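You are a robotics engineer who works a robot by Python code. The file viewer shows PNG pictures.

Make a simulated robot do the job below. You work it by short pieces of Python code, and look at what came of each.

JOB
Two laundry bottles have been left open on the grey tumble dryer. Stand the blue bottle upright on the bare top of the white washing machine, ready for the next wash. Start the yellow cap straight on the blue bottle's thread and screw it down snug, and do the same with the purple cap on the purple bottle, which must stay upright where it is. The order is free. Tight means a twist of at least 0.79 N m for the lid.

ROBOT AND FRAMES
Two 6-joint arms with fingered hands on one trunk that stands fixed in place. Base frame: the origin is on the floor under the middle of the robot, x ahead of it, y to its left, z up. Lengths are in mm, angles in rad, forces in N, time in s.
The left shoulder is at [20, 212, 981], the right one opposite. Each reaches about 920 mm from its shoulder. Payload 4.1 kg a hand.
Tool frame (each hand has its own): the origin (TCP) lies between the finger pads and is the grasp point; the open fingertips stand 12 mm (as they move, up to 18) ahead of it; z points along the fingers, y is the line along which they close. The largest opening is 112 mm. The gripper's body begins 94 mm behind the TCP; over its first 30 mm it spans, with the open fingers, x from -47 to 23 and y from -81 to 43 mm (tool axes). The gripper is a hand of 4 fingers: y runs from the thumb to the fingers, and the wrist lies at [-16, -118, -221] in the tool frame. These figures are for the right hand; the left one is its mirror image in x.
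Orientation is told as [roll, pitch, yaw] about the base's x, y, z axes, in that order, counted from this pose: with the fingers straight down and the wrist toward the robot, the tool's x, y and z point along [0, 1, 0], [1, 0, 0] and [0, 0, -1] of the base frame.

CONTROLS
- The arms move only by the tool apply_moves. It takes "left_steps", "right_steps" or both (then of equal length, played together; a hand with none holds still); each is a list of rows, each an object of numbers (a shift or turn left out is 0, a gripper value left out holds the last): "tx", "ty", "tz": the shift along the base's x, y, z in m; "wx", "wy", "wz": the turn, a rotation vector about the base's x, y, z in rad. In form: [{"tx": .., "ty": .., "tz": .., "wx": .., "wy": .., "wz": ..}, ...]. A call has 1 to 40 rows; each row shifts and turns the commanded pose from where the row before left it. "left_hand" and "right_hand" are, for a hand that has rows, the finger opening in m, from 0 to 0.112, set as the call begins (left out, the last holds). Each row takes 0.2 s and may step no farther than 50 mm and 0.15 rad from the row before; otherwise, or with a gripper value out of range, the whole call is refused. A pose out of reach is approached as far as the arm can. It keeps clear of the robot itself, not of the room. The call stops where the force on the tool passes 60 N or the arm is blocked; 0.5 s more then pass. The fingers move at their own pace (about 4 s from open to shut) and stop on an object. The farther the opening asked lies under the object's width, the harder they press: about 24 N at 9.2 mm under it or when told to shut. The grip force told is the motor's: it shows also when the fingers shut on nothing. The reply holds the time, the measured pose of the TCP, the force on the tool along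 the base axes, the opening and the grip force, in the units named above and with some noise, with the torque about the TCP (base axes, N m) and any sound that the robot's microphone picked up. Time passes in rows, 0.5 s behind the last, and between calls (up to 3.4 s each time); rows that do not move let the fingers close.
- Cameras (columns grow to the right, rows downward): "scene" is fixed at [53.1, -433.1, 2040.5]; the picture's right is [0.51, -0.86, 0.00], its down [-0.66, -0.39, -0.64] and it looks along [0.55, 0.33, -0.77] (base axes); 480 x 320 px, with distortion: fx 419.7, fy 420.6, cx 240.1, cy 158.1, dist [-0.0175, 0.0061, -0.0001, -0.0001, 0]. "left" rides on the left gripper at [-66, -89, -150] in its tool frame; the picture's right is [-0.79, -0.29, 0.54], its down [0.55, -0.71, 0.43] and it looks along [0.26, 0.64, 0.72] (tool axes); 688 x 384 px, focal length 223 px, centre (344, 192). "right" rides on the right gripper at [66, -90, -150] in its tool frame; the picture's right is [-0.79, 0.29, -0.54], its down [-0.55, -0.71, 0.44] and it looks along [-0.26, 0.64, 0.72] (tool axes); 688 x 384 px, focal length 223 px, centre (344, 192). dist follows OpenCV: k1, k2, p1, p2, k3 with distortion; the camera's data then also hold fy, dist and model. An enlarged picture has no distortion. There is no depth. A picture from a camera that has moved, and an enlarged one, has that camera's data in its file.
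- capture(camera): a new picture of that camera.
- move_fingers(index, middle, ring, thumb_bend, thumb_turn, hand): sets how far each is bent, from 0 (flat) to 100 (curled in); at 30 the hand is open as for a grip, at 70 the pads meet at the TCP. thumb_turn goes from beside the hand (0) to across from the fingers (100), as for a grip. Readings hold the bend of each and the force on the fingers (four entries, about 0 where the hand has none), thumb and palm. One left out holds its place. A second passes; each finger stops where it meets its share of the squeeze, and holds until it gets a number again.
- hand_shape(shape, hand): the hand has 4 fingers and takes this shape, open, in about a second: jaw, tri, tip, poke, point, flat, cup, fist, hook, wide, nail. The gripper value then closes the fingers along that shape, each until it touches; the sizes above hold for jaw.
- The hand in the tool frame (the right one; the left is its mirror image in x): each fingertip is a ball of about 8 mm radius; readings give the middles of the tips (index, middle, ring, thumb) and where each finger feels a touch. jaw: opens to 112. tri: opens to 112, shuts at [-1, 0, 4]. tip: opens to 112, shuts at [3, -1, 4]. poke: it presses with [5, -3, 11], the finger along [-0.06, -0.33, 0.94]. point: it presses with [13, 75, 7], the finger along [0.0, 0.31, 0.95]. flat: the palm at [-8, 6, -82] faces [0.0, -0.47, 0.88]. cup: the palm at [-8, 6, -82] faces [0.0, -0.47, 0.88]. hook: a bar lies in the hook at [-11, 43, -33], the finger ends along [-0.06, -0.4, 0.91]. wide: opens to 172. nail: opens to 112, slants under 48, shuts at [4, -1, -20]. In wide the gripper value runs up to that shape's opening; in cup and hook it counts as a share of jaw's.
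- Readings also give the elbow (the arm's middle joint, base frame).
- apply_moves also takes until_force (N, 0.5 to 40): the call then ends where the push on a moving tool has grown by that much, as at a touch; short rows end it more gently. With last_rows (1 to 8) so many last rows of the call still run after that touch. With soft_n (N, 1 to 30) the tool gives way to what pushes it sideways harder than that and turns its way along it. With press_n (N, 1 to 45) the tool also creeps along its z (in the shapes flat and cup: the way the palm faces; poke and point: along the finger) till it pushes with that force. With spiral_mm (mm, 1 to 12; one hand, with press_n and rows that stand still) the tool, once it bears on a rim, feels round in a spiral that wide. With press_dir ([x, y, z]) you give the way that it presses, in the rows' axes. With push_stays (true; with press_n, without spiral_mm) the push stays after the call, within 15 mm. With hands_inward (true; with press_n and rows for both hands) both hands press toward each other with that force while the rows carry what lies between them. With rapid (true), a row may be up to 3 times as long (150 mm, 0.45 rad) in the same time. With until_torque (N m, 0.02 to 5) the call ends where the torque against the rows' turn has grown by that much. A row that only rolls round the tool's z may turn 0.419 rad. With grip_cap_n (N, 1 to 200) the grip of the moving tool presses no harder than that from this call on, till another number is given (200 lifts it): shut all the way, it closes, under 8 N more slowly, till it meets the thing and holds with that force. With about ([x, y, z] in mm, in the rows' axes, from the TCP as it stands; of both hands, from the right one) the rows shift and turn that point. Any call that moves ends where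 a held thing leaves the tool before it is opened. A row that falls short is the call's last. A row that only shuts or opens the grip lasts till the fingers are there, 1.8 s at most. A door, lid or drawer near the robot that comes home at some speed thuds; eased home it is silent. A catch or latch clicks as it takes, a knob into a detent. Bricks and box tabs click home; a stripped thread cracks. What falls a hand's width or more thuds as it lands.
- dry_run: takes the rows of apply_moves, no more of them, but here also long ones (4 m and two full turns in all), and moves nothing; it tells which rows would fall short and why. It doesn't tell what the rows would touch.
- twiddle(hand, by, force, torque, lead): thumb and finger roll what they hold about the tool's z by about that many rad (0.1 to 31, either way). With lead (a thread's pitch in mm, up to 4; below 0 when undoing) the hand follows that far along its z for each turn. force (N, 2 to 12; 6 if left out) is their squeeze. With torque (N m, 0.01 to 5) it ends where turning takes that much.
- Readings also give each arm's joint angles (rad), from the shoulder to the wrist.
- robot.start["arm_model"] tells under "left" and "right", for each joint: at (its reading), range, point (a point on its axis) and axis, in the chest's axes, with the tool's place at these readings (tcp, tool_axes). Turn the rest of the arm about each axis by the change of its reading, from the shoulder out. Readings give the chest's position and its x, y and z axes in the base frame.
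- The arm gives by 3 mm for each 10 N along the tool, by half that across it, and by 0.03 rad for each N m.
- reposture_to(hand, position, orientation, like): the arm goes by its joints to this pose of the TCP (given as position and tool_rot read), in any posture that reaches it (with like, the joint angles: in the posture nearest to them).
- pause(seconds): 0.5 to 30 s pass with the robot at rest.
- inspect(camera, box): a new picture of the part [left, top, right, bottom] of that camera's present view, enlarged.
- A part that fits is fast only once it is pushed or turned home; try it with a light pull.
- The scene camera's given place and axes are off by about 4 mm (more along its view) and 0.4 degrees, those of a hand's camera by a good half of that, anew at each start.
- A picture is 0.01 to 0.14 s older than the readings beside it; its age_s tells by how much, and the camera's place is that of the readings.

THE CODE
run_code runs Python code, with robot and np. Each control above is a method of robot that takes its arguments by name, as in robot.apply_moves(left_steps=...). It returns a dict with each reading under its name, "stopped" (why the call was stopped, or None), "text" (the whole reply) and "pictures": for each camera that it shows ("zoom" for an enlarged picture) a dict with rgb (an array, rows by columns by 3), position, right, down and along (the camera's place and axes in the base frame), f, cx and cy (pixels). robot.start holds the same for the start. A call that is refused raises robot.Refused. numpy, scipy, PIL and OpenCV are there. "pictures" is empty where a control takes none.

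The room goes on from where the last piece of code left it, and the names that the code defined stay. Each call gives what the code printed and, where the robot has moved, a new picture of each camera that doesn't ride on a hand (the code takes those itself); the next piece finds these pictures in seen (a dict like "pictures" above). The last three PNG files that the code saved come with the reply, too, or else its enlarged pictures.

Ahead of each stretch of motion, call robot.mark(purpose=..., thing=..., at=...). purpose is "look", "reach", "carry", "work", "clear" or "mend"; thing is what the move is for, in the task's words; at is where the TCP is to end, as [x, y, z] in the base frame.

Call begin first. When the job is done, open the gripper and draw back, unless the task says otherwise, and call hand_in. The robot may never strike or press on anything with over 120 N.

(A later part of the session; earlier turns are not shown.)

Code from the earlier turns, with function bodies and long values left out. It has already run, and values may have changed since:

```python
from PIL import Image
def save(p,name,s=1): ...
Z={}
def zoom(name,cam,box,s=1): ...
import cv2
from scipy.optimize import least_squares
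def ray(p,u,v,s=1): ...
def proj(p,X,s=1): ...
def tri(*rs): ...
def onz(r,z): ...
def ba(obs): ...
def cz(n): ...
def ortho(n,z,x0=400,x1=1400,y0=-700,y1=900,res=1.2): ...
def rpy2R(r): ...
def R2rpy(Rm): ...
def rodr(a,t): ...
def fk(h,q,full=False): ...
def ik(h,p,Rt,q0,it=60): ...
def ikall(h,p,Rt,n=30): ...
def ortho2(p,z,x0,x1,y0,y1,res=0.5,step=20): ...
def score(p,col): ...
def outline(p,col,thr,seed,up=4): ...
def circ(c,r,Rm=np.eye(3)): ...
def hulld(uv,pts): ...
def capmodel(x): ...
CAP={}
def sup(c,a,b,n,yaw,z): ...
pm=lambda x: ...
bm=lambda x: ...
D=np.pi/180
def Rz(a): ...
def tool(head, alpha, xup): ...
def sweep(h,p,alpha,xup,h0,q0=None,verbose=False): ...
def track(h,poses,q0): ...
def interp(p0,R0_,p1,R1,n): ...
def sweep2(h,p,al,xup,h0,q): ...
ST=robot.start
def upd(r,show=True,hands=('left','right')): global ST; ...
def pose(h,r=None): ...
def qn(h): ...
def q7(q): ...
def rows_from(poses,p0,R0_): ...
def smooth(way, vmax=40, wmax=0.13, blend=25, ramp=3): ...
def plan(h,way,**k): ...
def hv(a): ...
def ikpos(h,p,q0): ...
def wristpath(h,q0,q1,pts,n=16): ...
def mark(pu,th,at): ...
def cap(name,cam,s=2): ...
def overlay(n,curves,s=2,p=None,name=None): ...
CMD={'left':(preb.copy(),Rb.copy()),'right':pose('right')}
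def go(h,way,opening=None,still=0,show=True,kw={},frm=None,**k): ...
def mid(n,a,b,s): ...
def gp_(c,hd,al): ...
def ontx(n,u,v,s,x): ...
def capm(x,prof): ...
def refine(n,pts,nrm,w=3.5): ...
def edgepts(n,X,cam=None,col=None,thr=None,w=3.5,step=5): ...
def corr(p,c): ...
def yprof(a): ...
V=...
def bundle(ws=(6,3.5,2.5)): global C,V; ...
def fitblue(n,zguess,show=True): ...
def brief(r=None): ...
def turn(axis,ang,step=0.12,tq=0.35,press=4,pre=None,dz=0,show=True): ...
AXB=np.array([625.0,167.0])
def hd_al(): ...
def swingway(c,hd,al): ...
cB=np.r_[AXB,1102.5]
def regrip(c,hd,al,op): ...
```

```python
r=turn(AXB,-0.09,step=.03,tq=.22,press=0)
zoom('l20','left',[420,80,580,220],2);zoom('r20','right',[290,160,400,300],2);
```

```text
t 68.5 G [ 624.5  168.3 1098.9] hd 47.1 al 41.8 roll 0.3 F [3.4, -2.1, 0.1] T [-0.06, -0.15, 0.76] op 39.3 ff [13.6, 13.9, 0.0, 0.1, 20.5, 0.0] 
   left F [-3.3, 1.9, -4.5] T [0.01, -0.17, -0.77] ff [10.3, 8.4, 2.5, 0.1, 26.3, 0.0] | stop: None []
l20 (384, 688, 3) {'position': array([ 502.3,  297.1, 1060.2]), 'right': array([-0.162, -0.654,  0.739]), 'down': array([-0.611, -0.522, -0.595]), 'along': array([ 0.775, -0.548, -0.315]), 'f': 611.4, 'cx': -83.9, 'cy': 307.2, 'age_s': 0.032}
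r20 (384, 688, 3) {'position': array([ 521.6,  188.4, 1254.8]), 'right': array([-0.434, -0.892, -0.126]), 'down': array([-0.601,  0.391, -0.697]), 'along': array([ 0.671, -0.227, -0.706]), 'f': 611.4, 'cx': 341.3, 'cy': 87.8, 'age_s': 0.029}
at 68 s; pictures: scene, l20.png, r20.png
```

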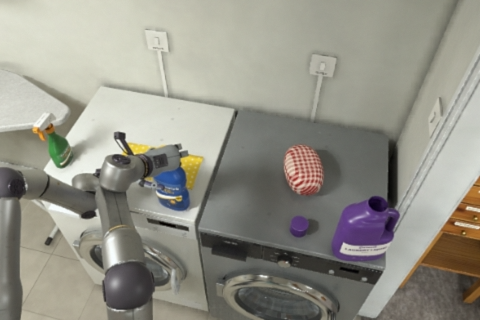

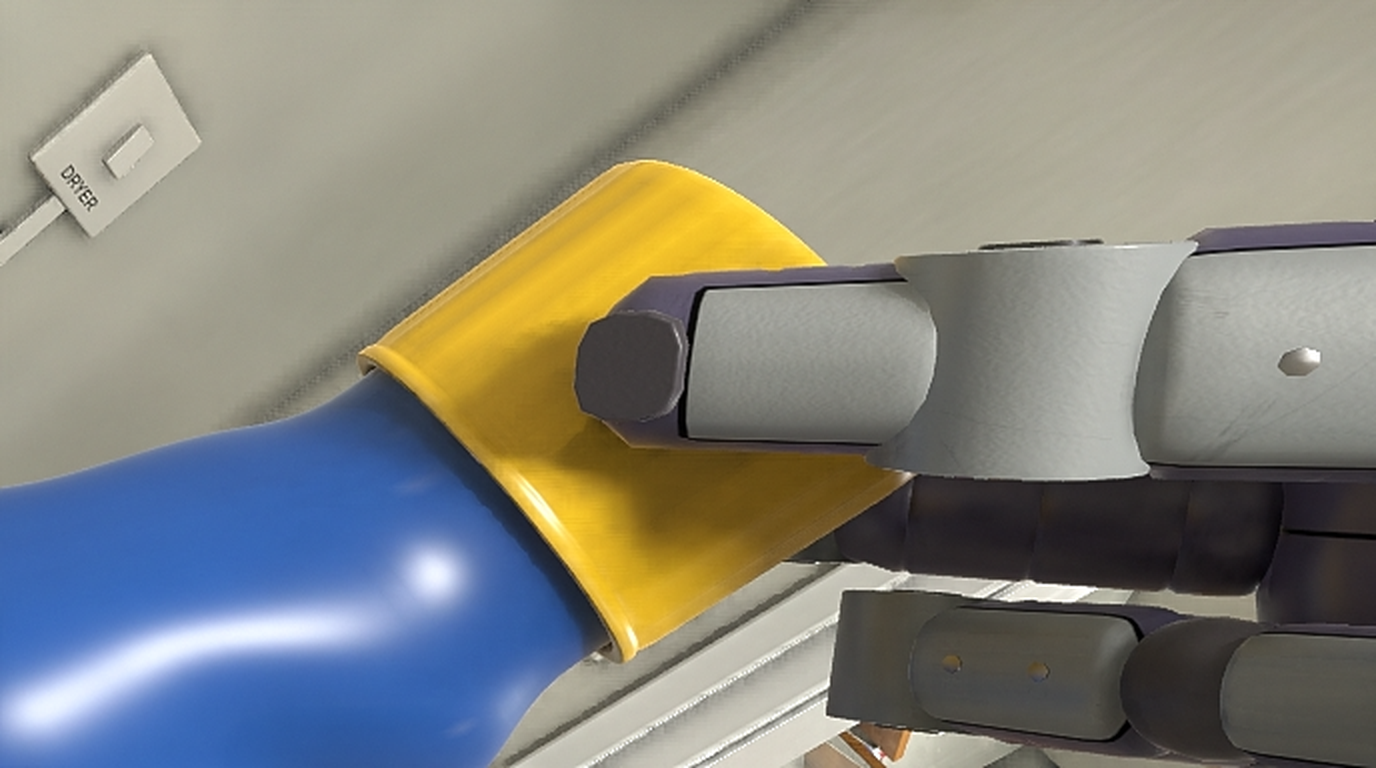

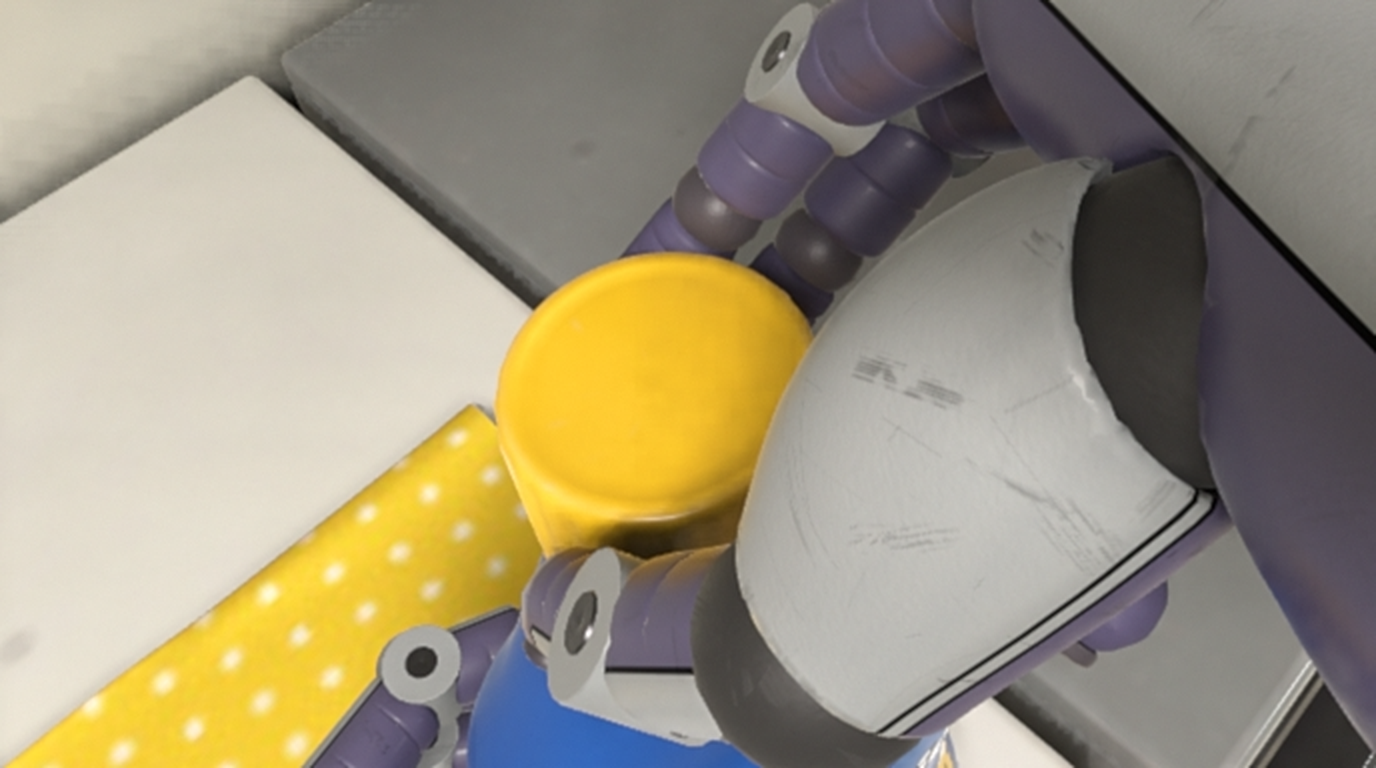

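```python
print(ST['text'])
ims=[]
for n in ('r18a','r18','r19','r20'):
    cam=cz(n); x=np.array([624.,167.,1079.0,0,0])
    for w in (12,6,3):
        e=edgepts(n,capm(x,yprof(V['ys'])),col='y',thr=.25,w=w); e=e[(e[:,1]<205)&(e[:,0]<398)]
        x[:2]=least_squares(lambda y:hulld(proj(cam,capm(np.r_[y,x[2:]],yprof(V['ys']))),e),x[:2],loss='soft_l1').x
    xs=np.arange(22,-22,-.125); XX,YY=np.meshgrid(xs+x[0],xs+x[1],indexing='ij')
    uv=proj(cam,np.stack([XX.ravel(),YY.ravel(),np.full(XX.size,1115.0)],1)).reshape(*XX.shape,2).astype('float32')-0.5
    a=np.asarray(Z[n]['rgb']).astype('float32'); a=a[...,1]+a[...,2]
    im=cv2.remap(a,uv[...,0],uv[...,1],cv2.INTER_CUBIC); im=cv2.GaussianBlur(im,(0,0),1.5)-cv2.GaussianBlur(im,(0,0),10)
    ims.append(np.clip(128+im*10,0,255).astype('uint8'))
    m={'r18a':(570,316),'r18':(568,317),'r19':(568,319),'r20':(577,326)}[n]
    Q=onz(ray(cam,*m,2),1115)-x[:3]; i,j=int((22-Q[0])/.125),int((22-Q[1])/.125)
    sub=cv2.GaussianBlur(im,(0,0),2)[i-8:i+9,j-8:j+9]; di,dj=np.unravel_index(sub.argmax(),sub.shape)
    print(n,x[:2],np.arctan2(Q[1],Q[0])/D,np.arctan2(xs[j-8+dj],xs[i-8+di])/D)
Image.fromarray(np.hstack(ims)).save('d.png')
```

```text
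time: 68.5
left_position: [620.8, 175.0, 981.9]
left_tool_rot: [-1.482, -0.01, 0.205]
left_contact_force: [-3.3, 1.9, -4.5]
left_ft_torque: [0.01, -0.17, -0.77]
left_opening: 54.9
left_grasp_force: 23.8
left_shape: jaw
left_bend: [48.0, 50.0, 51.0, 54.0, 100.0]
left_finger forces: [10.3, 8.4, 2.5, 0.1, 26.3, 0.0]
left_fingertips: [[-9.0, 36.4, 4.8], [11.0, 36.1, 4.4], [32.0, 33.6, 0.7], [0.1, -37.3, 2.7]]
left_touch: [[-8.3, 32.5, 5.4], [10.6, 30.1, 5.7], [30.8, 28.8, -0.5], [-0.9, -32.0, 4.2]]
left_joint angles: [0.258, 0.665, 0.0, 2.03, -1.093, -1.038, 1.649]
left_elbow: [270.0, 369.1, 1212.7]
right_position: [623.8, 165.6, 1102.1]
right_tool_rot: [0.729, -0.005, -0.748]
right_contact_force: [3.4, -2.1, 0.1]
right_ft_torque: [-0.06, -0.15, 0.76]
right_opening: 39.3
right_grasp_force: 23.8
right_shape: tri
right_bend: [55.0, 55.0, 100.0, 55.0, 100.0]
right_finger forces: [13.6, 13.9, 0.0, 0.1, 20.5, 0.0]
right_fingertips: [[8.8, 28.1, 5.4], [-11.0, 29.1, 4.2], [-26.8, -24.5, -63.8], [1.3, -29.8, 2.8]]
right_touch: [[6.8, 23.9, 2.5], [-11.7, 25.1, 4.6], -, [1.0, -23.1, 2.6]]
right_joint angles: [-0.824, 0.819, 0.0, 1.382, -1.285, 0.885, 2.505]
right_elbow: [220.6, -87.4, 1267.5]
right joints allow a turn about the tool's z of: [0.524, -1.047]
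chest position: [-0.5, 0.7, 980.5]
chest axes: [[1.0, 0.0, -0.0001], [0.0, 1.0, 0.0], [0.0001, 0.0, 1.0]]
r18a [622.538 166.479] 37.570204433293306 38.38201271201298
r18 [623.542 165.82 ] 28.645147181583344 29.14063373339431
r19 [623.946 166.757] 24.973975857970476 25.177535429634784
r20 [620.663 163.69 ] 24.143853991258982 24.187353516740625
at 68 s; pictures: d.png
```

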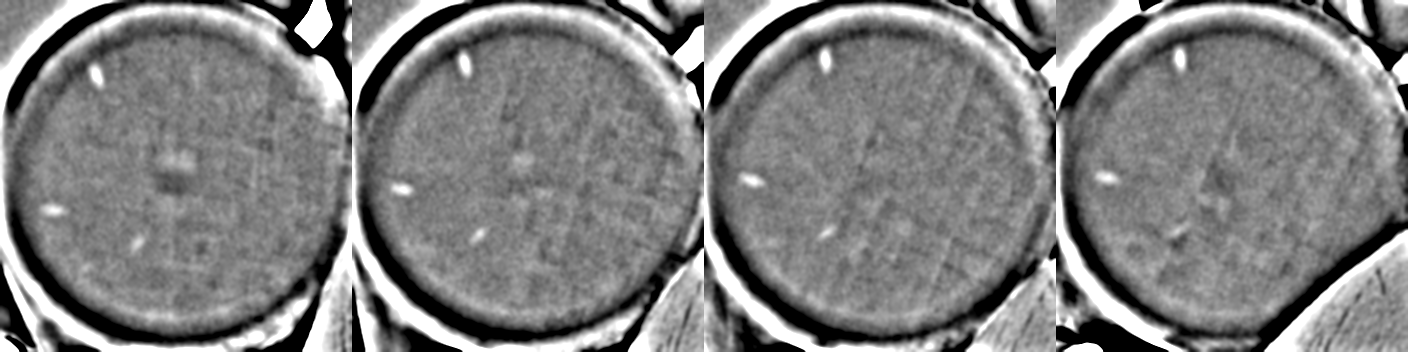

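```python
PN=V['pn'].copy()
O={n:edgepts(n,capmodel(CAP['p']),col='p',thr=.08,w=4) for n in ('s_caps','l_caps','r_caps')}
s=least_squares(lambda x:np.concatenate([hulld(proj(cz(n),capm([x[0],x[1],847.9,0,0],yprof(x[2:]))),O[n]) for n in O]),[745,-238,27.8,27.6,40.7],loss='soft_l1'); print(s.x,np.std(s.fun)); PC0=s.x[:2].copy(); PS=s.x[2:].copy()
# purple body
x=np.array([779.,-432.5,80,45,3.2,-0.99])
for w in (8,4,3):
    O={}
    for n,fl in (('s_purp',lambda o:(o[:,1]>130)&((o[:,0]<150)|(o[:,1]>235))),('l_purp',lambda o:(o[:,1]>20)),('r_purp',lambda o:(o[:,0]<182)|(o[:,1]>308)),('r7',lambda o:(o[:,1]>60)&(o[:,1]<150))):
        e=edgepts(n,pm(x),col='p',thr=.08,w=w); O[n]=e[fl(e)]
    s=least_squares(lambda x:np.concatenate([hulld(proj(cz(n),pm(x)),O[n]) for n in O]+[(x[:2]-PN[:2])]),x,loss='soft_l1',f_scale=.7); x=s.x
print('purple',x,np.median(np.abs(s.fun))); PB=x
pc=np.r_[PC0,847.9+25]
for al in (55,58):
    for z in (1162,1122):
        q,e=ik('right',*gp_([*PN[:2],z],16,al),[0.11,0.62,1.25,-1.49,0.46,2.48],200)
        print(al,z,e<1e-3,sweep2('right',gp_([*PN[:2],z],16,al)[0],al,1,16,q))
for hd in (45,50,55,60):
    print(hd,[q.round(2) for q in ikall('right',*gp_(pc,hd,55),24)],[q.round(2) for q in ikall('right',*gp_(pc+[0,0,40]-15*hv(hd*D),hd,55),24)])
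```

```text
[ 745.422 -238.34    28.897   27.886   39.938] 1.1019459835028471
purple [ 776.768 -432.566   80.256   45.17     3.112   -1.041] 0.7370000736260351
55 1162 True [(-12, array([-0.09,  0.91,  0.63, -1.36,  1.12,  2.42]), np.float64(2.9)), (36, array([ 0.12,  0.76,  0.58, -0.25,  0.66,  1.05]), np.float64(3.8))]
55 1122 True [(-18, array([-0.08,  0.95,  0.71, -1.43,  1.18,  2.6 ]), np.float64(2.7)), (42, array([ 0.18,  0.78,  0.59, -0.01,  0.64,  0.8 ]), np.float64(5.6))]
58 1162 True [(-16, array([-0.09,  0.93,  0.66, -1.43,  1.15,  2.55]), np.float64(3.0)), (38, array([ 0.14,  0.75,  0.6 , -0.12,  0.62,  0.96]), np.float64(4.9))]
58 1122 True [(-22, array([-0.09,  0.99,  0.67, -1.48,  1.23,  2.68]), np.float64(3.3)), (44, array([0.2 , 0.78, 0.57, 0.12, 0.64, 0.69]), np.float64(8.5))]
45 [array([ 0.03,  0.83,  1.54,  0.29, -0.36,  0.56]), array([ 0.26,  0.83,  1.53,  2.81,  0.35, -2.11])] [array([ 0.02,  0.74,  1.55,  0.38, -0.28,  0.46]), array([ 0.25,  0.74,  1.55,  2.74,  0.27, -2.03])]
50 [array([ 0.06,  0.83,  1.57,  0.  , -0.34,  0.77]), array([ 0.26,  0.84,  1.39,  2.3 ,  0.24, -1.63])] [array([ 0.05,  0.74,  1.59,  0.02, -0.27,  0.76]), array([ 0.21,  0.75,  1.36,  1.9 ,  0.15, -1.2 ])]
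55 [array([ 0.22,  0.85,  1.27,  1.67,  0.21, -1.02]), array([ 0.09,  0.83,  1.59, -0.31, -0.35,  1.01])] [array([ 0.09,  0.74,  1.62, -0.36, -0.29,  1.07]), array([ 0.18,  0.77,  1.29,  1.35,  0.18, -0.67])]
60 [array([ 0.14,  0.84,  1.59, -0.62, -0.37,  1.24]), array([ 0.21,  0.87,  1.21,  1.34,  0.27, -0.72])] [array([ 0.18,  0.79,  1.23,  1.14,  0.27, -0.5 ]), array([ 0.15,  0.76,  1.62, -0.73, -0.33,  1.35])]
at 68 s; pictures: none, as the robot has not moved
```

```python
G=np.array([-0.3,-1.3,4.0])
prep=gp_(pc+[0,0,40]-15*hv(48*D),48,55)
qpre,e=ik('right',*prep,[0.04,0.74,1.57,0.15,-0.27,0.65],200); print(qpre,e)
p,Rt=pose('right'); back=(p-Rt[:,2]*52,Rt)
qb,e=ik('right',*back,qn('right'),200); print(qb,e)
way=[back]+wristpath('right',qb,qpre,[back[0],prep[0]+[-25,15,55],prep[0]]); way[-1]=prep
ps=smooth([pose('right')]+way,vmax=42,blend=15)
d=robot.dry_run(right_steps=rows_from(ps,*pose('right')))['text']; print(len(ps),d)
for (p_,R_),(q,e) in zip(ps,track('right',ps,qn('right'))): print(p_.round(),R2rpy(R_).round(2),q.round(2),e<1e-3,(p_+R_@[0,-48,3]).round())
```

```text
[ 0.038  0.737  1.575  0.17  -0.268  0.637] 8.819677590221052e-05
[-0.848  0.709  1.437 -1.235  0.92   2.446] 0.00012523094815939843
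16 right hand would fall short: row 11, 12, 13, 14, 15, 16 (row 11: the arm can't take that pose from this posture; short by 18.0 mm and 0.035 rad; another posture of the arm reaches the last pose)
right fingertips at the last pose, as now bent (base frame): [[760.0, -265.0, 920.0], [753.0, -274.0, 903.0], [670.0, -285.0, 929.0], [714.0, -230.0, 915.0]]
[ 619.  161. 1109.] [ 0.73 -0.   -0.75] [-0.83  0.8   1.39 -1.27  0.89  2.49] True [ 586.  195. 1107.]
[ 609.  150. 1127.] [ 0.73 -0.   -0.75] [-0.84  0.75  1.42 -1.25  0.91  2.47] True [ 575.  184. 1124.]
[ 605.  125. 1134.] [ 0.71  0.03 -0.73] [-0.81  0.69  1.46 -1.19  0.88  2.39] True [ 570.  158. 1133.]
[ 615.   89. 1118.] [ 0.69  0.11 -0.68] [-0.73  0.64  1.49 -1.07  0.78  2.24] True [ 579.  121. 1121.]
[ 625.   54. 1102.] [ 0.69  0.18 -0.63] [-0.64  0.6   1.52 -0.96  0.68  2.09] True [ 588.   83. 1108.]
[ 635.   18. 1086.] [ 0.71  0.23 -0.59] [-0.55  0.57  1.54 -0.84  0.58  1.94] True [ 597.   46. 1094.]
[ 646.  -18. 1070.] [ 0.75  0.26 -0.56] [-0.45  0.56  1.57 -0.73  0.48  1.79] True [ 607.    9. 1080.]
[ 656.  -53. 1054.] [ 0.8   0.28 -0.53] [-0.36  0.55  1.59 -0.61  0.39  1.64] True [ 617.  -28. 1065.]
[ 666.  -89. 1037.] [ 0.85  0.28 -0.53] [-0.28  0.54  1.61 -0.5   0.29  1.5 ] True [ 627.  -64. 1049.]
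[ 677. -125. 1021.] [ 0.9   0.25 -0.53] [-0.2   0.55  1.63 -0.39  0.19  1.35] True [ 637.  -99. 1031.]
[ 687. -160. 1005.] [ 0.94  0.21 -0.56] [-0.12  0.56  1.64 -0.3   0.08  1.23] True [ 648. -133. 1014.]
[ 697. -196.  989.] [ 0.96  0.16 -0.6 ] [-0.06  0.58  1.62 -0.08  0.01  0.98] False [ 659. -167.  995.]
[ 708. -231.  972.] [ 0.98  0.1  -0.66] [-0.    0.6   1.63 -0.01 -0.1   0.87] True [ 671. -200.  975.]
[ 721. -245.  944.] [ 0.97  0.05 -0.7 ] [ 0.02  0.67  1.61  0.09 -0.19  0.75] True [ 686. -212.  945.]
[ 730. -250.  924.] [ 0.96  0.01 -0.72] [ 0.03  0.72  1.58  0.15 -0.24  0.66] True [ 696. -217.  923.]
[ 734. -253.  915.] [ 0.96 -0.   -0.73] [ 0.04  0.74  1.58  0.17 -0.27  0.64] True [ 700. -219.  914.]
at 68 s; pictures: scene
```

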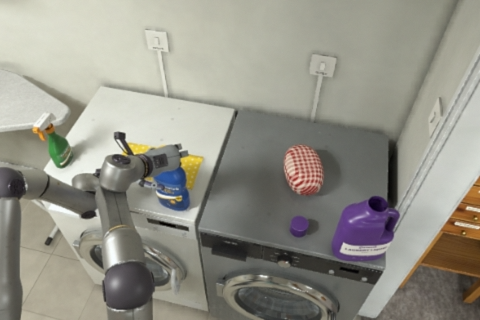

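```python
from scipy.spatial import cKDTree
BP=[sup(PB[:2],PB[2],PB[3],PB[4],PB[5],z) for z in range(850,1056,6)]
for z in range(1056,1101,5):
    t=(z-1055)/45; BP.append(sup(PB[:2],80+(28-80)*t*t,45+(28-45)*t*t,2.6,PB[5],z))
BP+= [circ([*PN[:2],z],26) for z in range(1100,1132,5)]
KD=cKDTree(np.vstack(BP))
HAND=np.array([[9,46,4,9],[-10,46,4,9],[0,-46,3,9],[10,53,-40,11],[-11,53,-40,11],[-31,22,-37,12],[-27,-22,-50,9],[12,45,-80,15],[-11,45,-80,15],[-35,42,-78,17],[-35,15,-105,20],[-30,-15,-128,22],[-16,-50,-140,38],[0,-45,-35,12],[0,-40,-70,18]],float)
def clear(p,Rt,withcap=False):
    d=(KD.query(p+HAND[:,:3]@Rt.T)[0]-HAND[:,3]).min()
    if withcap:
        up=Rt@tool(0,55*D,1).T; d=min(d,KD.query(circ(p+Rt@G-25*up[:,2],29,up))[0].min())
    return round(d,1)
for hd in (25,30,35,40,48): print(hd,clear(*gp_(pc,hd,55)),clear(*gp_(pc+[0,0,40]-10*hv(hd*D),hd,55)))
HP=33
prep=gp_(pc+[0,0,45]-10*hv(HP*D),HP,55)
qpre,e=ik('right',*prep,[-0.04,0.76,1.5,0.8,-0.42,0.2],200); print(qpre,e)
for t in np.linspace(0,1,11):
    p_,R_=fk('right',qb+(qpre-qb)*t); print(p_.round(),clear(p_,R_))
hovp=gp_([*PN[:2],1163],24,55); qh,e=ik('right',*hovp,[0.11,0.66,.95,-.9,0.5,1.8],200); print(qh,e)
for zl in (60,120):
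    ql,e=ik('right',*gp_(pc+[0,0,zl],HP,55),qpre,200); print('lift',ql,e)
    for t in np.linspace(0,1,11):
        p_,R_=fk('right',ql+(qh-ql)*t); print(p_.round(),clear(p_,R_,True),R2rpy(R_).round(2))
```

```text
25 43.7 43.4
30 40.8 39.1
35 36.0 35.3
40 29.0 28.1
48 18.6 15.7
[-0.037  0.744  1.499  0.936 -0.421  0.049] 1.2321032352817854e-05
[ 600.  140. 1141.] 444.8
[ 605.  128. 1090.] 412.8
[ 608.  117. 1054.] 390.2
[ 616.  106. 1032.] 369.3
[ 631.   89. 1019.] 341.6
[ 654.   63. 1011.] 308.0
[ 681.   24. 1005.] 265.6
[708. -27. 994.] 214.8
[730. -92. 978.] 156.2
[ 741. -167.  953.] 90.5
[ 735. -247.  920.] 36.8
[ 0.073  0.651  0.966 -0.889  0.483  1.786] 3.309858664467968e-05
lift [-0.042  0.74   1.434  1.081 -0.387 -0.106] 5.1277309653689745e-05
[ 744. -241.  935.] 38.6 [ 0.96  0.   -0.99]
[ 762. -244.  970.] 22.1 [ 1.06 -0.01 -0.93]
[ 775. -247. 1000.] 8.3 [ 1.12 -0.02 -0.87]
[ 783. -253. 1026.] -3.3 [ 1.15 -0.01 -0.81]
[ 787. -263. 1048.] -15.3 [ 1.16 -0.   -0.77]
[ 789. -277. 1066.] -9.8 [ 1.14  0.02 -0.76]
[ 790. -298. 1082.] -11.0 [ 1.1   0.03 -0.77]
[ 789. -324. 1099.] -13.5 [ 1.06  0.05 -0.82]
[ 788. -356. 1116.] -9.7 [ 1.01  0.05 -0.9 ]
[ 784. -394. 1138.] -9.3 [ 0.98  0.03 -1.01]
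[ 777. -435. 1166.] 8.5 [ 0.96 -0.   -1.15]
lift [-0.031  0.654  1.349  1.513 -0.33  -0.571] 4.3098826227058136e-07
[ 744. -241.  995.] 38.5 [ 0.96 -0.   -0.99]
[ 761. -251. 1026.] 18.4 [ 1.07 -0.04 -0.95]
[ 772. -259. 1052.] 1.9 [ 1.14 -0.06 -0.9 ]
[ 779. -265. 1074.] -5.2 [ 1.18 -0.07 -0.84]
[ 782. -274. 1089.] -4.0 [ 1.19 -0.06 -0.79]
[ 783. -286. 1101.] -2.0 [ 1.17 -0.04 -0.76]
[ 783. -304. 1109.] -0.4 [ 1.13 -0.01 -0.77]
[ 783. -329. 1118.] -10.7 [ 1.08  0.02 -0.81]
[ 782. -359. 1128.] -4.9 [ 1.02  0.04 -0.89]
[ 781. -395. 1143.] -6.8 [ 0.98  0.03 -1.01]
[ 777. -435. 1166.] 8.5 [ 0.96 -0.   -1.15]
at 68 s; pictures: none, as the robot has not moved
```

```python
def wristpath2(h,qs,ts,pts,n=20):
    pts=np.array(pts,float); s=np.r_[0,np.cumsum(np.linalg.norm(np.diff(pts,axis=0),axis=1))]; s/=s[-1]
    qs=np.array(qs); way=[];q=qs[0].copy()
    for t in np.linspace(0,1,n+1)[1:]:
        q[3:]=[np.interp(t,ts,qs[:,j]) for j in (3,4,5)]; q=ikpos(h,np.array([np.interp(t,s,pts[:,j]) for j in range(3)]),q); way.append(fk(h,q))
    return way
def detJ(h,q):
    pc_,Rc,Ps,As=fk(h,q,True); return np.linalg.det(np.r_[np.cross(As,pc_-Ps).T/300,As.T])
print(detJ('right',qb),detJ('right',qpre),detJ('right',qh))
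for HP in (33,38,42):
    prep=gp_(pc+[0,0,45]-10*hv(HP*D),HP,55)
    qpre,e=ik('right',*prep,[-0.04,0.76,1.5,0.8,-0.42,0.2],200)
    for q4c in (None,-.5,0,.3,.6,.9):
        res=[]
        for vm in (34,40,46):
            tc=qb[4]/(qb[4]-qpre[4]); qc=qb+(qpre-qb)*tc
            if q4c is not None: qc[5]+=qc[3]-q4c; qc[3]=q4c
            way=[back]+wristpath2('right',[qb,qc,qpre],[0,tc,1],[back[0],prep[0]+[-25,15,55],prep[0]]); way[-1]=prep
            ps=smooth([pose('right')]+way,vmax=vm,blend=15)
            d=robot.dry_run(right_steps=rows_from(ps,*pose('right')))['text'].split('\n')[0]; res.append((len(ps),d[:60]))
        print(HP,round(qc[3],2),res)
```

```text
1.4095222470778046 -0.7082467064715594 0.46877833684382947
33 0.25 [(19, 'right hand would fall short: row 12, 13, 14, 15, 16, 17, 18,'), (17, 'right hand would fall short: row 11, 12, 13, 14, 15, 16, 17 '), (16, 'right hand would fall short: row 10, 11, 12, 13, 14, 15, 16 ')]
33 -0.5 [(19, 'right hand would fall short: row 13, 14, 15, 16, 17, 18 (row'), (17, 'right hand would fall short: row 11, 12, 13, 14, 15, 16 (row'), (16, 'right hand would fall short: row 10, 11, 12, 13 (row 10: the')]
33 0.0 [(19, 'right hand would fall short: row 12, 13, 14, 15, 16, 17, 18,'), (17, 'right hand would fall short: row 11, 12, 13, 14, 15, 16, 17 '), (16, 'right hand would fall short: row 10, 11, 12, 13, 14, 15, 16 ')]
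33 0.3 [(19, 'right hand would fall short: row 13, 14, 15, 16, 17, 18, 19 '), (17, 'right hand would fall short: row 11, 12, 13, 14, 15, 16, 17 '), (16, 'right hand would fall short: row 11, 12, 13, 14, 15 (row 11:')]
33 0.6 [(19, 'right hand would fall short: row 13, 14, 15, 16, 17, 18, 19 '), (17, 'right hand would fall short: row 12, 13, 14, 15, 16, 17 (row'), (16, 'right hand would fall short: row 11, 12, 13, 14, 15, 16 (row')]
33 0.9 [(19, "right hand would fall short: row 14 (row 14: the arm can't t"), (17, 'right hand would fall short: row 12, 13, 14 (row 12: the arm'), (16, "right hand would fall short: row 12 (row 12: the arm can't t")]
38 0.25 [(19, 'right hand would fall short: row 13, 14, 15, 16, 17, 18 (row'), (17, 'right hand would fall short: row 12, 13, 14, 15, 16, 17 (row'), (15, 'right hand would fall short: row 10, 11, 12, 13, 14, 15 (row')]
38 -0.5 [(19, 'right hand would fall short: row 13, 14, 15, 16, 17, 18, 19 '), (17, 'right hand would fall short: row 12, 13, 14, 15, 16 (row 12:'), (16, 'right hand would fall short: row 11, 12, 13, 14, 15, 16 (row')]
38 0.0 [(19, 'right hand would fall short: row 13, 14, 15, 16, 17, 18, 19 '), (17, 'right hand would fall short: row 12, 13, 14, 15, 16, 17 (row'), (15, 'right hand would fall short: row 10, 11, 12, 13, 14, 15 (row')]
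38 0.3 [(19, 'right hand would fall short: row 13, 14, 15, 16, 17, 18, 19 '), (17, 'right hand would fall short: row 12, 13, 14, 15, 16, 17 (row'), (15, 'right hand would fall short: row 10, 11, 12, 13, 14, 15 (row')]
38 0.6 [(19, 'right hand would fall short: row 14, 15, 16, 17, 18, 19 (row'), (17, 'right hand would fall short: row 12, 13, 14, 15, 16, 17 (row'), (15, 'right hand would fall short: row 11, 12, 13, 14, 15 (row 11:')]
38 0.9 [(19, 'right hand would fall short: row 14, 15, 16 (row 14: the arm'), (17, "right hand would fall short: row 13 (row 13: the arm can't t"), (16, 'right hand would fall short: row 12, 13 (row 12: the arm can')]
42 0.2 [(19, 'right hand would fall short: row 13, 14, 15, 16, 17, 18, 19 '), (17, 'right hand would fall short: row 12, 13, 14, 15, 16 (row 12:'), (15, 'right hand would fall short: row 11, 12, 13, 14, 15 (row 11:')]
42 -0.5 [(19, 'right hand would fall short: row 14, 15, 16, 17, 18, 19 (row'), (17, 'right hand would fall short: row 12, 13, 14, 15, 16, 17 (row'), (15, 'right hand would fall short: row 11, 12, 13, 14, 15 (row 11:')]
42 0.0 [(19, 'right hand would fall short: row 13, 14, 15, 16, 17, 19 (row'), (17, 'right hand would fall short: row 12, 13, 14, 15, 16, 17 (row'), (15, 'right hand would fall short: row 11, 12, 13, 14, 15 (row 11:')]
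42 0.3 [(19, 'right hand would fall short: row 14, 15, 16, 17, 18, 19 (row'), (17, 'right hand would fall short: row 12, 13, 15, 16, 17 (row 12:'), (15, 'right hand would fall short: row 11, 12, 13, 14 (row 11: the')]
42 0.6 [(19, 'right hand would fall short: row 14, 15, 16, 17, 18 (row 14:'), (17, 'right hand would fall short: row 13, 14, 15, 16 (row 13: the'), (15, 'right hand would fall short: row 11, 12, 13, 14, 15 (row 11:')]
42 0.9 [(19, "right hand would fall short: row 15 (row 15: the arm can't t"), (17, 'right hand would fall short: row 13, 14 (row 13: the arm can'), (16, 'every row is in reach')]
at 68 s; pictures: scene
```

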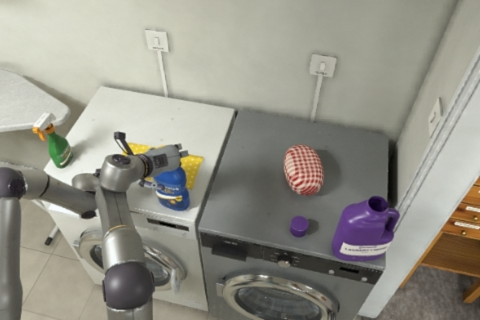

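```python
BBP=np.vstack([sup(AXB,55,32,2.7,-75*D,z) for z in range(850,1040,8)]+[circ([*AXB,z],35) for z in range(1040,1075,8)]+[circ([*AXB,z],25) for z in range(1075,1117,6)])
KB=cKDTree(BBP)
def clearb(p,Rt): return round((KB.query(p+HAND[:,:3]@Rt.T)[0]-HAND[:,3]).min(),1)
for HP in (40,44):
    prep=gp_(pc+[0,0,48]-5*hv(HP*D),HP,55)
    qpre,e=ik('right',*prep,[-0.04,0.76,1.5,0.8,-0.42,0.2],200); print(HP,qpre,e,detJ('right',qpre))
    for b2 in ([612,35,1135],):
        back2=gp_(b2,62,45); t=track('right',smooth([pose('right'),back,back2],blend=15),qn('right')); qb2=t[-1][0]; print(qb2,max(e for a,e in t))
        for t in np.linspace(0,1,9):
            p_,R_=fk('right',qb2+(qpre-qb2)*t); print(p_.round(),clear(p_,R_),clearb(p_,R_))
    ql,e=ik('right',*gp_(pc+[-8,8,50],HP+4,55),qpre,200)
    for tgt,hd in (([740,-320,1160],40),([750,-360,1165],35),([*PN[:2],1166],28)):
        qh,e=ik('right',*gp_(tgt,hd,55),[0.11,0.66,.95,-.5,0.5,1.3],200); print('to',tgt,qh,e)
        print([(fk('right',ql+(qh-ql)*t)[0].round().tolist(),float(clear(*fk('right',ql+(qh-ql)*t),True))) for t in np.linspace(0,1,9)])
```

```text
40 [-0.006  0.742  1.475  0.782 -0.288  0.118] 1.3233401953733523e-06 -0.44619058193765015
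[-0.566  0.444  1.765 -1.377  0.441  2.315] 8.495808915945075e-05
[ 612.   32. 1138.] 330.2 92.4
[ 624.   14. 1101.] 295.1 98.9
[ 638.   -4. 1073.] 264.8 101.1
[ 655.  -25. 1051.] 235.3 112.4
[ 676.  -52. 1032.] 200.2 136.0
[ 699.  -88. 1012.] 162.7 171.3
[ 720. -134.  989.] 117.0 215.8
[ 735. -187.  960.] 69.3 267.0
[ 740. -245.  923.] 28.4 320.7
to [740, -320, 1160] [-0.017  0.477  1.339 -0.838  0.287  1.701] 9.777063311931493e-05
[([736.0, -233.0, 925.0], 34.6), ([743.0, -233.0, 960.0], 27.4), ([747.0, -235.0, 992.0], 20.8), ([748.0, -240.0, 1021.0], 13.9), ([748.0, -249.0, 1049.0], 6.3), ([747.0, -262.0, 1075.0], 7.8), ([745.0, -279.0, 1102.0], 22.7), ([742.0, -299.0, 1131.0], 38.1), ([738.0, -323.0, 1163.0], 43.7)]
to [750, -360, 1165] [ 0.018  0.511  1.241 -0.844  0.343  1.718] 1.6348314794493763e-05
[([736.0, -233.0, 925.0], 34.6), ([746.0, -236.0, 960.0], 24.1), ([752.0, -241.0, 992.0], 13.8), ([755.0, -250.0, 1022.0], 3.0), ([756.0, -264.0, 1049.0], -8.8), ([756.0, -282.0, 1076.0], -5.4), ([755.0, -305.0, 1104.0], 13.1), ([752.0, -332.0, 1134.0], 10.9), ([748.0, -363.0, 1168.0], 18.6)]
to [np.float64(779.185573243858), np.float64(-432.47596086003705), 1166] [ 0.08   0.678  0.846 -0.648  0.517  1.509] 2.0228322913264616e-06
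[([736.0, -233.0, 925.0], 34.6), ([755.0, -240.0, 961.0], 16.5), ([769.0, -251.0, 993.0], -1.3), ([779.0, -267.0, 1023.0], -13.5), ([785.0, -289.0, 1051.0], -17.4), ([789.0, -317.0, 1078.0], -10.1), ([789.0, -351.0, 1106.0], -14.8), ([786.0, -391.0, 1136.0], -6.3), ([777.0, -435.0, 1169.0], 11.4)]
44 [ 0.008  0.741  1.487  0.582 -0.238  0.275] 2.9768081237081072e-06 -0.35379504339810147
[-0.566  0.444  1.765 -1.377  0.441  2.315] 8.495808915945075e-05
[ 612.   32. 1138.] 330.2 92.4
[ 625.   12. 1101.] 293.6 99.9
[ 640.   -8. 1072.] 261.1 103.2
[ 656.  -31. 1048.] 230.1 116.7
[ 676.  -58. 1027.] 195.4 141.9
[ 697.  -94. 1007.] 158.0 176.7
[ 718. -137.  984.] 113.6 219.5
[ 733. -188.  956.] 66.1 269.1
[ 740. -245.  923.] 22.5 322.6
to [740, -320, 1160] [-0.017  0.477  1.339 -0.838  0.287  1.701] 9.777063311931493e-05
[([736.0, -234.0, 925.0], 29.5), ([742.0, -234.0, 957.0], 23.8), ([745.0, -237.0, 988.0], 17.8), ([747.0, -243.0, 1016.0], 11.1), ([747.0, -252.0, 1044.0], 3.1), ([746.0, -265.0, 1072.0], 5.1), ([745.0, -281.0, 1101.0], 21.7), ([742.0, -301.0, 1131.0], 36.6), ([738.0, -323.0, 1163.0], 43.7)]
to [750, -360, 1165] [ 0.018  0.511  1.241 -0.844  0.343  1.718] 1.6348314794493763e-05
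[([736.0, -234.0, 925.0], 29.5), ([744.0, -237.0, 957.0], 20.3), ([750.0, -244.0, 988.0], 10.4), ([753.0, -254.0, 1017.0], -0.2), ([755.0, -268.0, 1045.0], -12.4), ([755.0, -286.0, 1073.0], -7.4), ([755.0, -308.0, 1102.0], 12.4), ([753.0, -334.0, 1134.0], 9.9), ([748.0, -363.0, 1168.0], 18.6)]
to [np.float64(779.185573243858), np.float64(-432.47596086003705), 1166] [ 0.08   0.678  0.846 -0.648  0.517  1.509] 2.0228322913264616e-06
[([736.0, -234.0, 925.0], 29.5), ([753.0, -242.0, 957.0], 11.8), ([767.0, -256.0, 987.0], -6.6), ([777.0, -274.0, 1016.0], -11.9), ([784.0, -297.0, 1045.0], -19.0), ([788.0, -325.0, 1074.0], -12.5), ([789.0, -358.0, 1104.0], -12.8), ([785.0, -395.0, 1135.0], -8.0), ([777.0, -435.0, 1169.0], 11.4)]
at 68 s; pictures: none, as the robot has not moved
```

```python
HP=38
prep=gp_(pc+[0,0,50]-5*hv(HP*D),HP,55)
qpre,e=ik('right',*prep,[-0.04,0.76,1.5,0.8,-0.42,0.2],200); print(qpre,e)
mark('clear','yellow cap',back2[0])
go('right',[],opening=60,still=1,show=False); brief()
assert max(ST['right_finger forces'])<.8
CMD['right']=pose('right'); p,Rt=pose('right'); back=(p-Rt[:,2]*52,Rt)
ps=smooth([CMD['right'],back,back2],vmax=40,blend=15,ramp=2)
print([float(clearb(*x)) for x in ps])
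d=robot.dry_run(right_steps=rows_from(ps,*CMD['right']))['text']; print(d)
assert d.startswith('every')
r=go('right',[back,back2],opening=76,vmax=40,blend=15,ramp=2,show=False); brief()
assert not r['stopped']
mark('reach','purple cap',gp_(pc,HP,55)[0])
upd(robot.reposture_to(hand='right',position=[float(v) for v in prep[0]],orientation=[float(v) for v in R2rpy(prep[1])],like=q7(qpre)),hands=['right'])
CMD['right']=prep
fitblue('l21',1079); cap('r21','right'); zoom('l21c','left',[360,230,480,345],2);
```

```text
[-0.014  0.74   1.471  0.867 -0.316  0.055] 1.1070170744089518e-06
t 70.0 G [ 622.2  168.2 1099.1] hd 45.8 al 41.9 roll 0.1 F [1.62, -0.2, -0.28] T [0.0, -0.01, -0.03] op 59.9 ff [0.0, 0.0, 0.0, 0.0, 0.1, 0.0] 
   left F [1.0, -1.2, -6.7] T [0.07, -0.12, -0.02] ff [11.3, 9.2, 2.8, 0.0, 22.9, 0.0] | stop: None []
[10.9, 27.2, 37.2, 55.8, 80.8, 92.4]
every row is in reach
right fingertips at the last pose, as now bent (base frame): [[650.0, 23.0, 1141.0], [645.0, 10.0, 1127.0], [570.0, -3.0, 1151.0], [580.0, 53.0, 1136.0]]
t 71.7 G [ 612.7   37.5 1134.4] hd 61.9 al 45.3 roll -0.1 F [0.0, 0.1, -0.1] T [0.03, -0.01, 0.04] op 73.1 ff [0.0, 0.0, 0.0, 0.0, 0.0, 0.0] 
   left F [0.3, 0.1, -5.9] T [0.07, -0.06, 0.05] ff [11.4, 8.9, 2.6, 0.1, 22.8, 0.0] | stop: None []
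time: 75.1
right_position: [739.4, -244.4, 925.4]
right_tool_rot: [0.961, -0.001, -0.907]
right_contact_force: [-0.6, 0.4, 0.9]
right_ft_torque: [0.0, 0.02, 0.0]
right_opening: 73.1
right_grasp_force: 0.1
right_shape: tri
right_bend: [43.0, 43.0, 94.0, 45.0, 99.0]
right_finger forces: [0.0, 0.1, 0.0, 0.0, 0.1, 0.0]
right_fingertips: [[10.8, 45.5, 4.1], [-10.5, 46.4, 4.2], [-27.3, -21.6, -45.7], [0.0, -46.8, 3.8]]
right_joint angles: [-0.014, 0.74, 0.0, 1.471, 0.864, -0.314, 0.058]
right_elbow: [301.4, -294.0, 1216.3]
l21 (384, 688, 3) {'position': array([ 501.3,  293.9, 1060.2]), 'right': array([-0.143, -0.657,  0.741]), 'down': array([-0.602, -0.537, -0.592]), 'along': array([ 0.786, -0.53 , -0.318]), 'f': 611.4, 'cx': -83.9, 'cy': 307.2, 'age_s': 0.026}
neck hidden
cap [ 624.67   163.95  1079.274    0.014    0.022] neck [ 624.527  166.51  1085.49 ]
l21c (384, 688, 3) {'position': array([ 501.3,  293.9, 1060.2]), 'right': array([-0.143, -0.657,  0.741]), 'down': array([-0.602, -0.537, -0.592]), 'along': array([ 0.786, -0.53 , -0.318]), 'f': 744.3, 'cx': 90.2, 'cy': -126.9, 'age_s': 0.026}
at 75 s; pictures: scene, l21.png, r21.png, l21c.png
```

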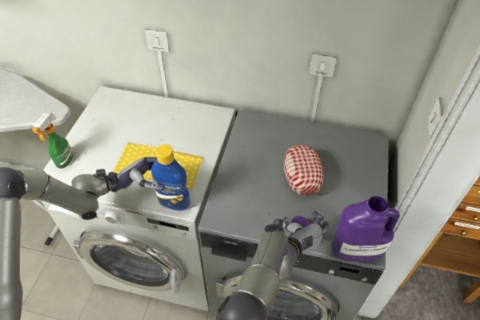

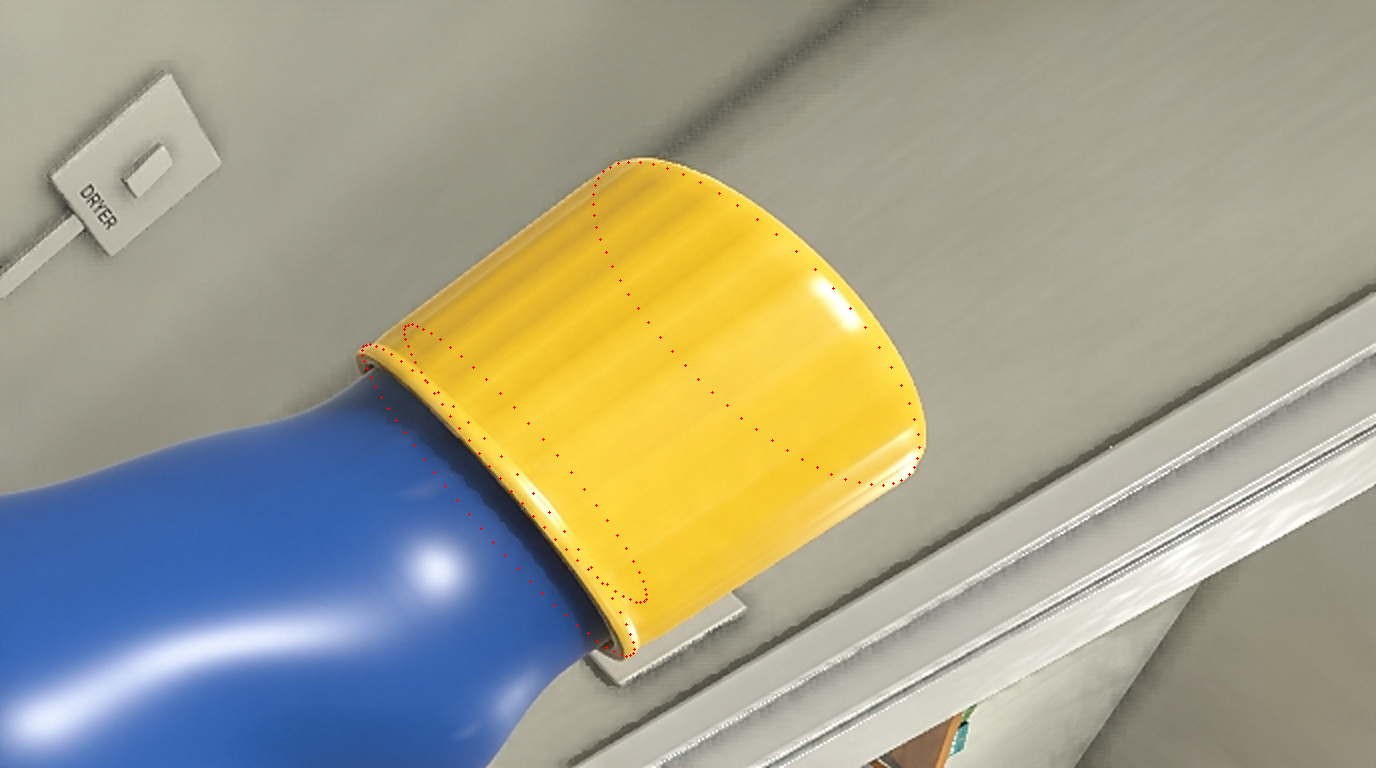

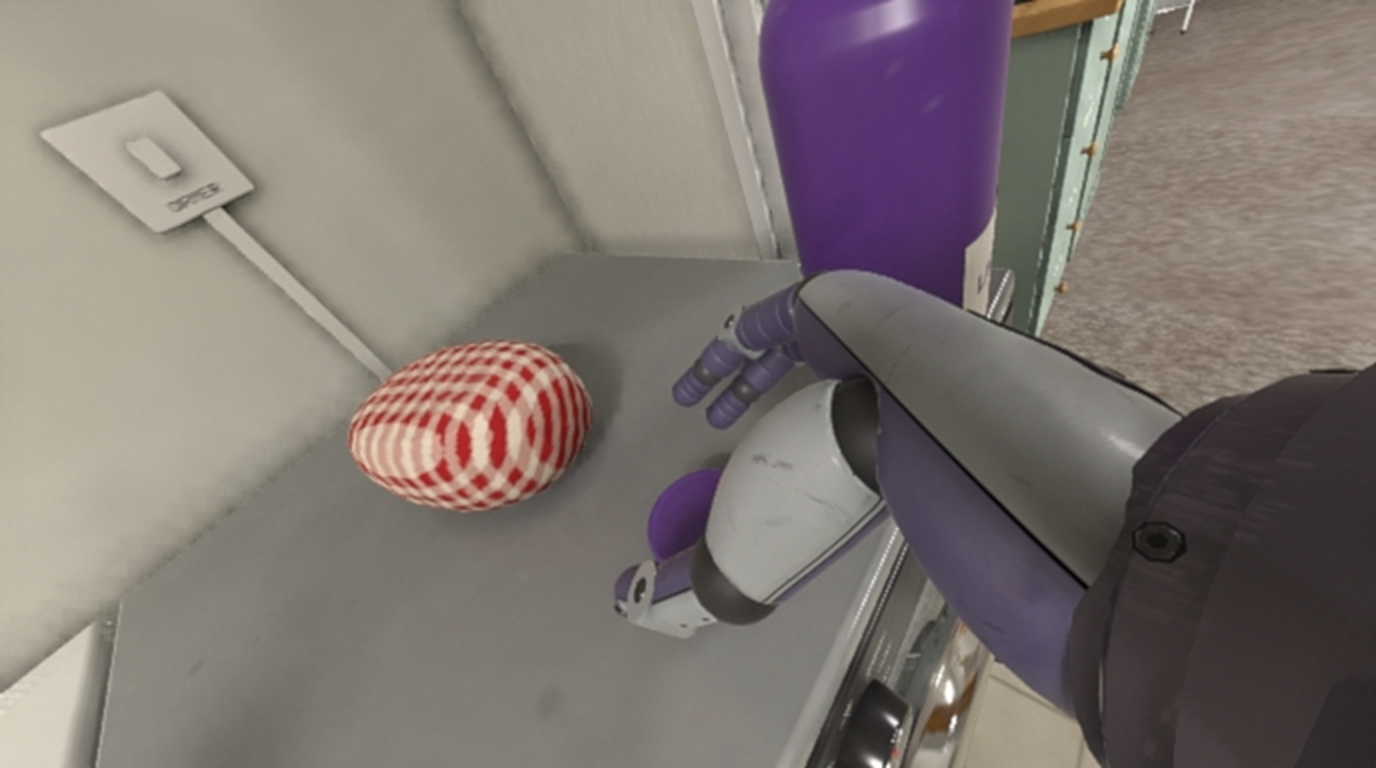

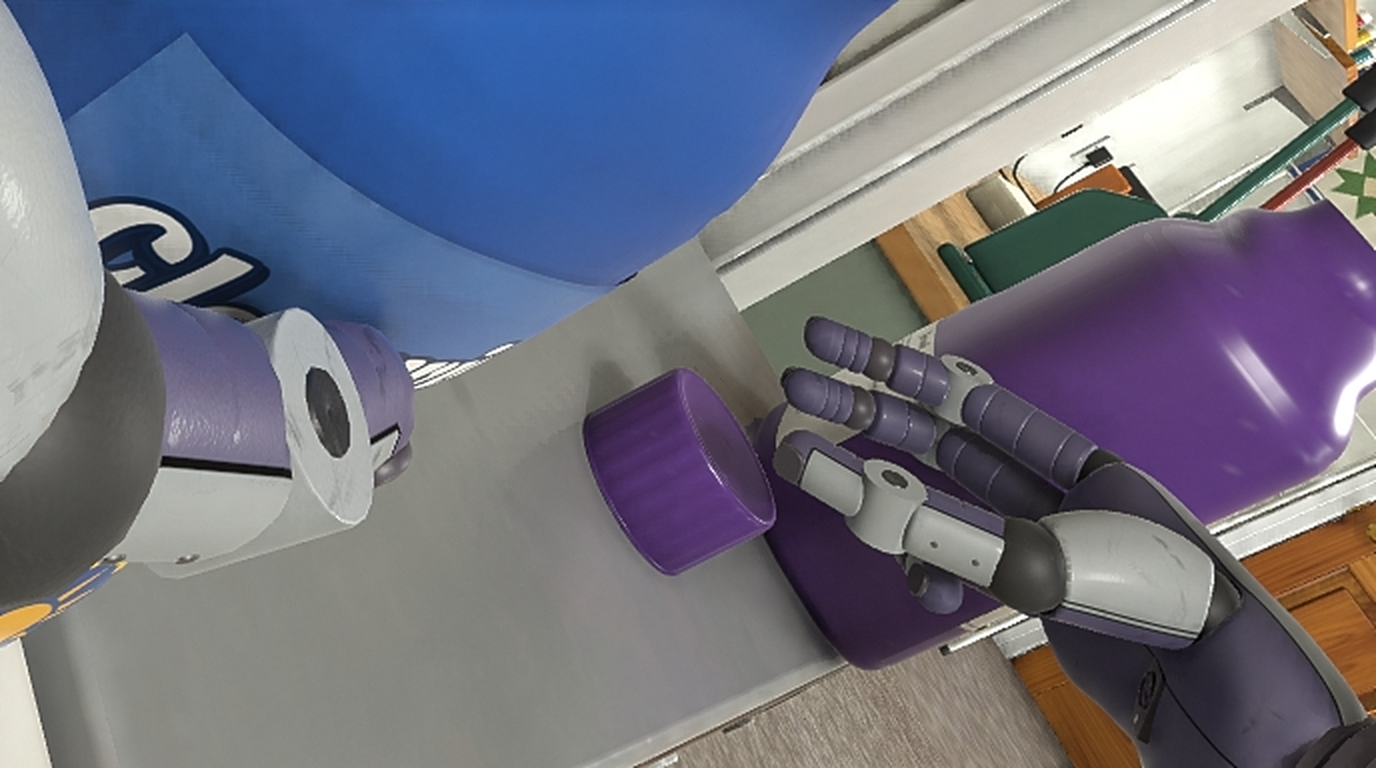

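```python
zoom('s21','scene',[135,130,195,175],3); zoom('r21z','right',[290,160,400,300],2)
x=np.array([624.7,164,1079.3,0,0,*V['ys']])
for w in (6,3,2.5):
    E={n:edgepts(n,capm(x,yprof(x[5:])),col='y',thr=.25,w=w) for n in ('l21',)}
    E['s21']=edgepts('s21',capm(x,yprof(x[5:])),w=w)
    s=least_squares(lambda x:np.concatenate([hulld(proj(cz(n),capm(x,yprof(x[5:]))),E[n]) for n in E]),x,loss='soft_l1',f_scale=.5,x_scale=[1,1,1,.02,.02,1,1,1]); x=s.x
print('yellow',x,np.median(np.abs(s.fun)))
for n in ('l1z','l5b','l10'):
    N=np.r_[V['bn'] if n=='l1z' else V['bn2'],0,0]; N0=N.copy(); u=N[:2]-Z[n]['position'][:2]; u/=np.linalg.norm(u)
    for w in (6,3):
        e=edgepts(n,capm(N,[(0,21.7)]),col='b',thr=.15,w=w,step=2)
        N=least_squares(lambda N:np.r_[hulld(proj(cz(n),capm(N,[(0,21.7)])),e)],N,loss='soft_l1',f_scale=.5,x_scale=[1,1,1,.02,.02]).x
    print(n,N,'tilt about view',N[3:5]@u, 'cap',x[3:5]@u)
overlay('s21',[capm(x,yprof(x[5:]))[240:480:2]],3)
def pprof(a): return [(0,a[0]-1.0),(0.4,a[0]-.3),(1.3,a[0]),(a[2]-1.8,a[1]),(a[2]-.5,a[1]-.55),(a[2],a[1]-1.8)]
y=np.r_[PC0,847.9,28.3,27.8,40.5]
for w in (6,3,2.5):
    E={n:edgepts(n,capm([*y[:3],0,0],pprof(y[3:])),col='p',thr=.08,w=w) for n in ('s_caps','l_caps','r_caps','l21c','r21z')}
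    s=least_squares(lambda y:np.concatenate([hulld(proj(cz(n),capm([*y[:3],0,0],pprof(y[3:]))),E[n]) for n in E]),y,loss='soft_l1',f_scale=.5); y=s.x
print('purple',y,np.median(np.abs(s.fun))); PC0=y[:2].copy(); PS=y[3:].copy(); PZ=y[2]
overlay('r21z',[capm([*y[:3],0,0],pprof(y[3:]))[240:480:2]]);overlay('l21c',[capm([*y[:3],0,0],pprof(y[3:]))[240:480:2]])
```

```text
s21 (320, 480, 3) {'position': array([  53.1, -433.1, 2040.5]), 'right': array([ 0.514, -0.858,  0.   ]), 'down': array([-0.658, -0.394, -0.642]), 'along': array([ 0.55 ,  0.33 , -0.767]), 'f': 2987.9, 'cx': 774.9, 'cy': 199.5, 'age_s': 0.029}
r21z (384, 688, 3) {'position': array([ 617.4, -226.1, 1064.6]), 'right': array([-0.529, -0.777, -0.341]), 'down': array([-0.406,  0.584, -0.703]), 'along': array([ 0.746, -0.233, -0.624]), 'f': 611.4, 'cx': 341.3, 'cy': 87.8, 'age_s': 0.057}
yellow [ 624.792  163.828 1079.837   -0.005    0.012   24.868   24.601   35.68 ] 0.265548214597942
l1z [ 865.949   15.053 1085.64    -0.001   -0.001] tilt about view -0.0009516850266089993 cap -0.005660434316490624
l5b [ 621.302  172.428 1084.253    0.004    0.01 ] tilt about view -0.0043829587653965545 cap -0.01198990104265761
l10 [ 620.49   171.699 1084.623    0.006    0.008] tilt about view -0.001324156658915921 cap -0.011965358415528404
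purple [ 745.243 -238.464  847.89    28.892   28.276   39.752] 0.26822997991038733
at 75 s; pictures: s21.png, r21z.png, l21c.png
```

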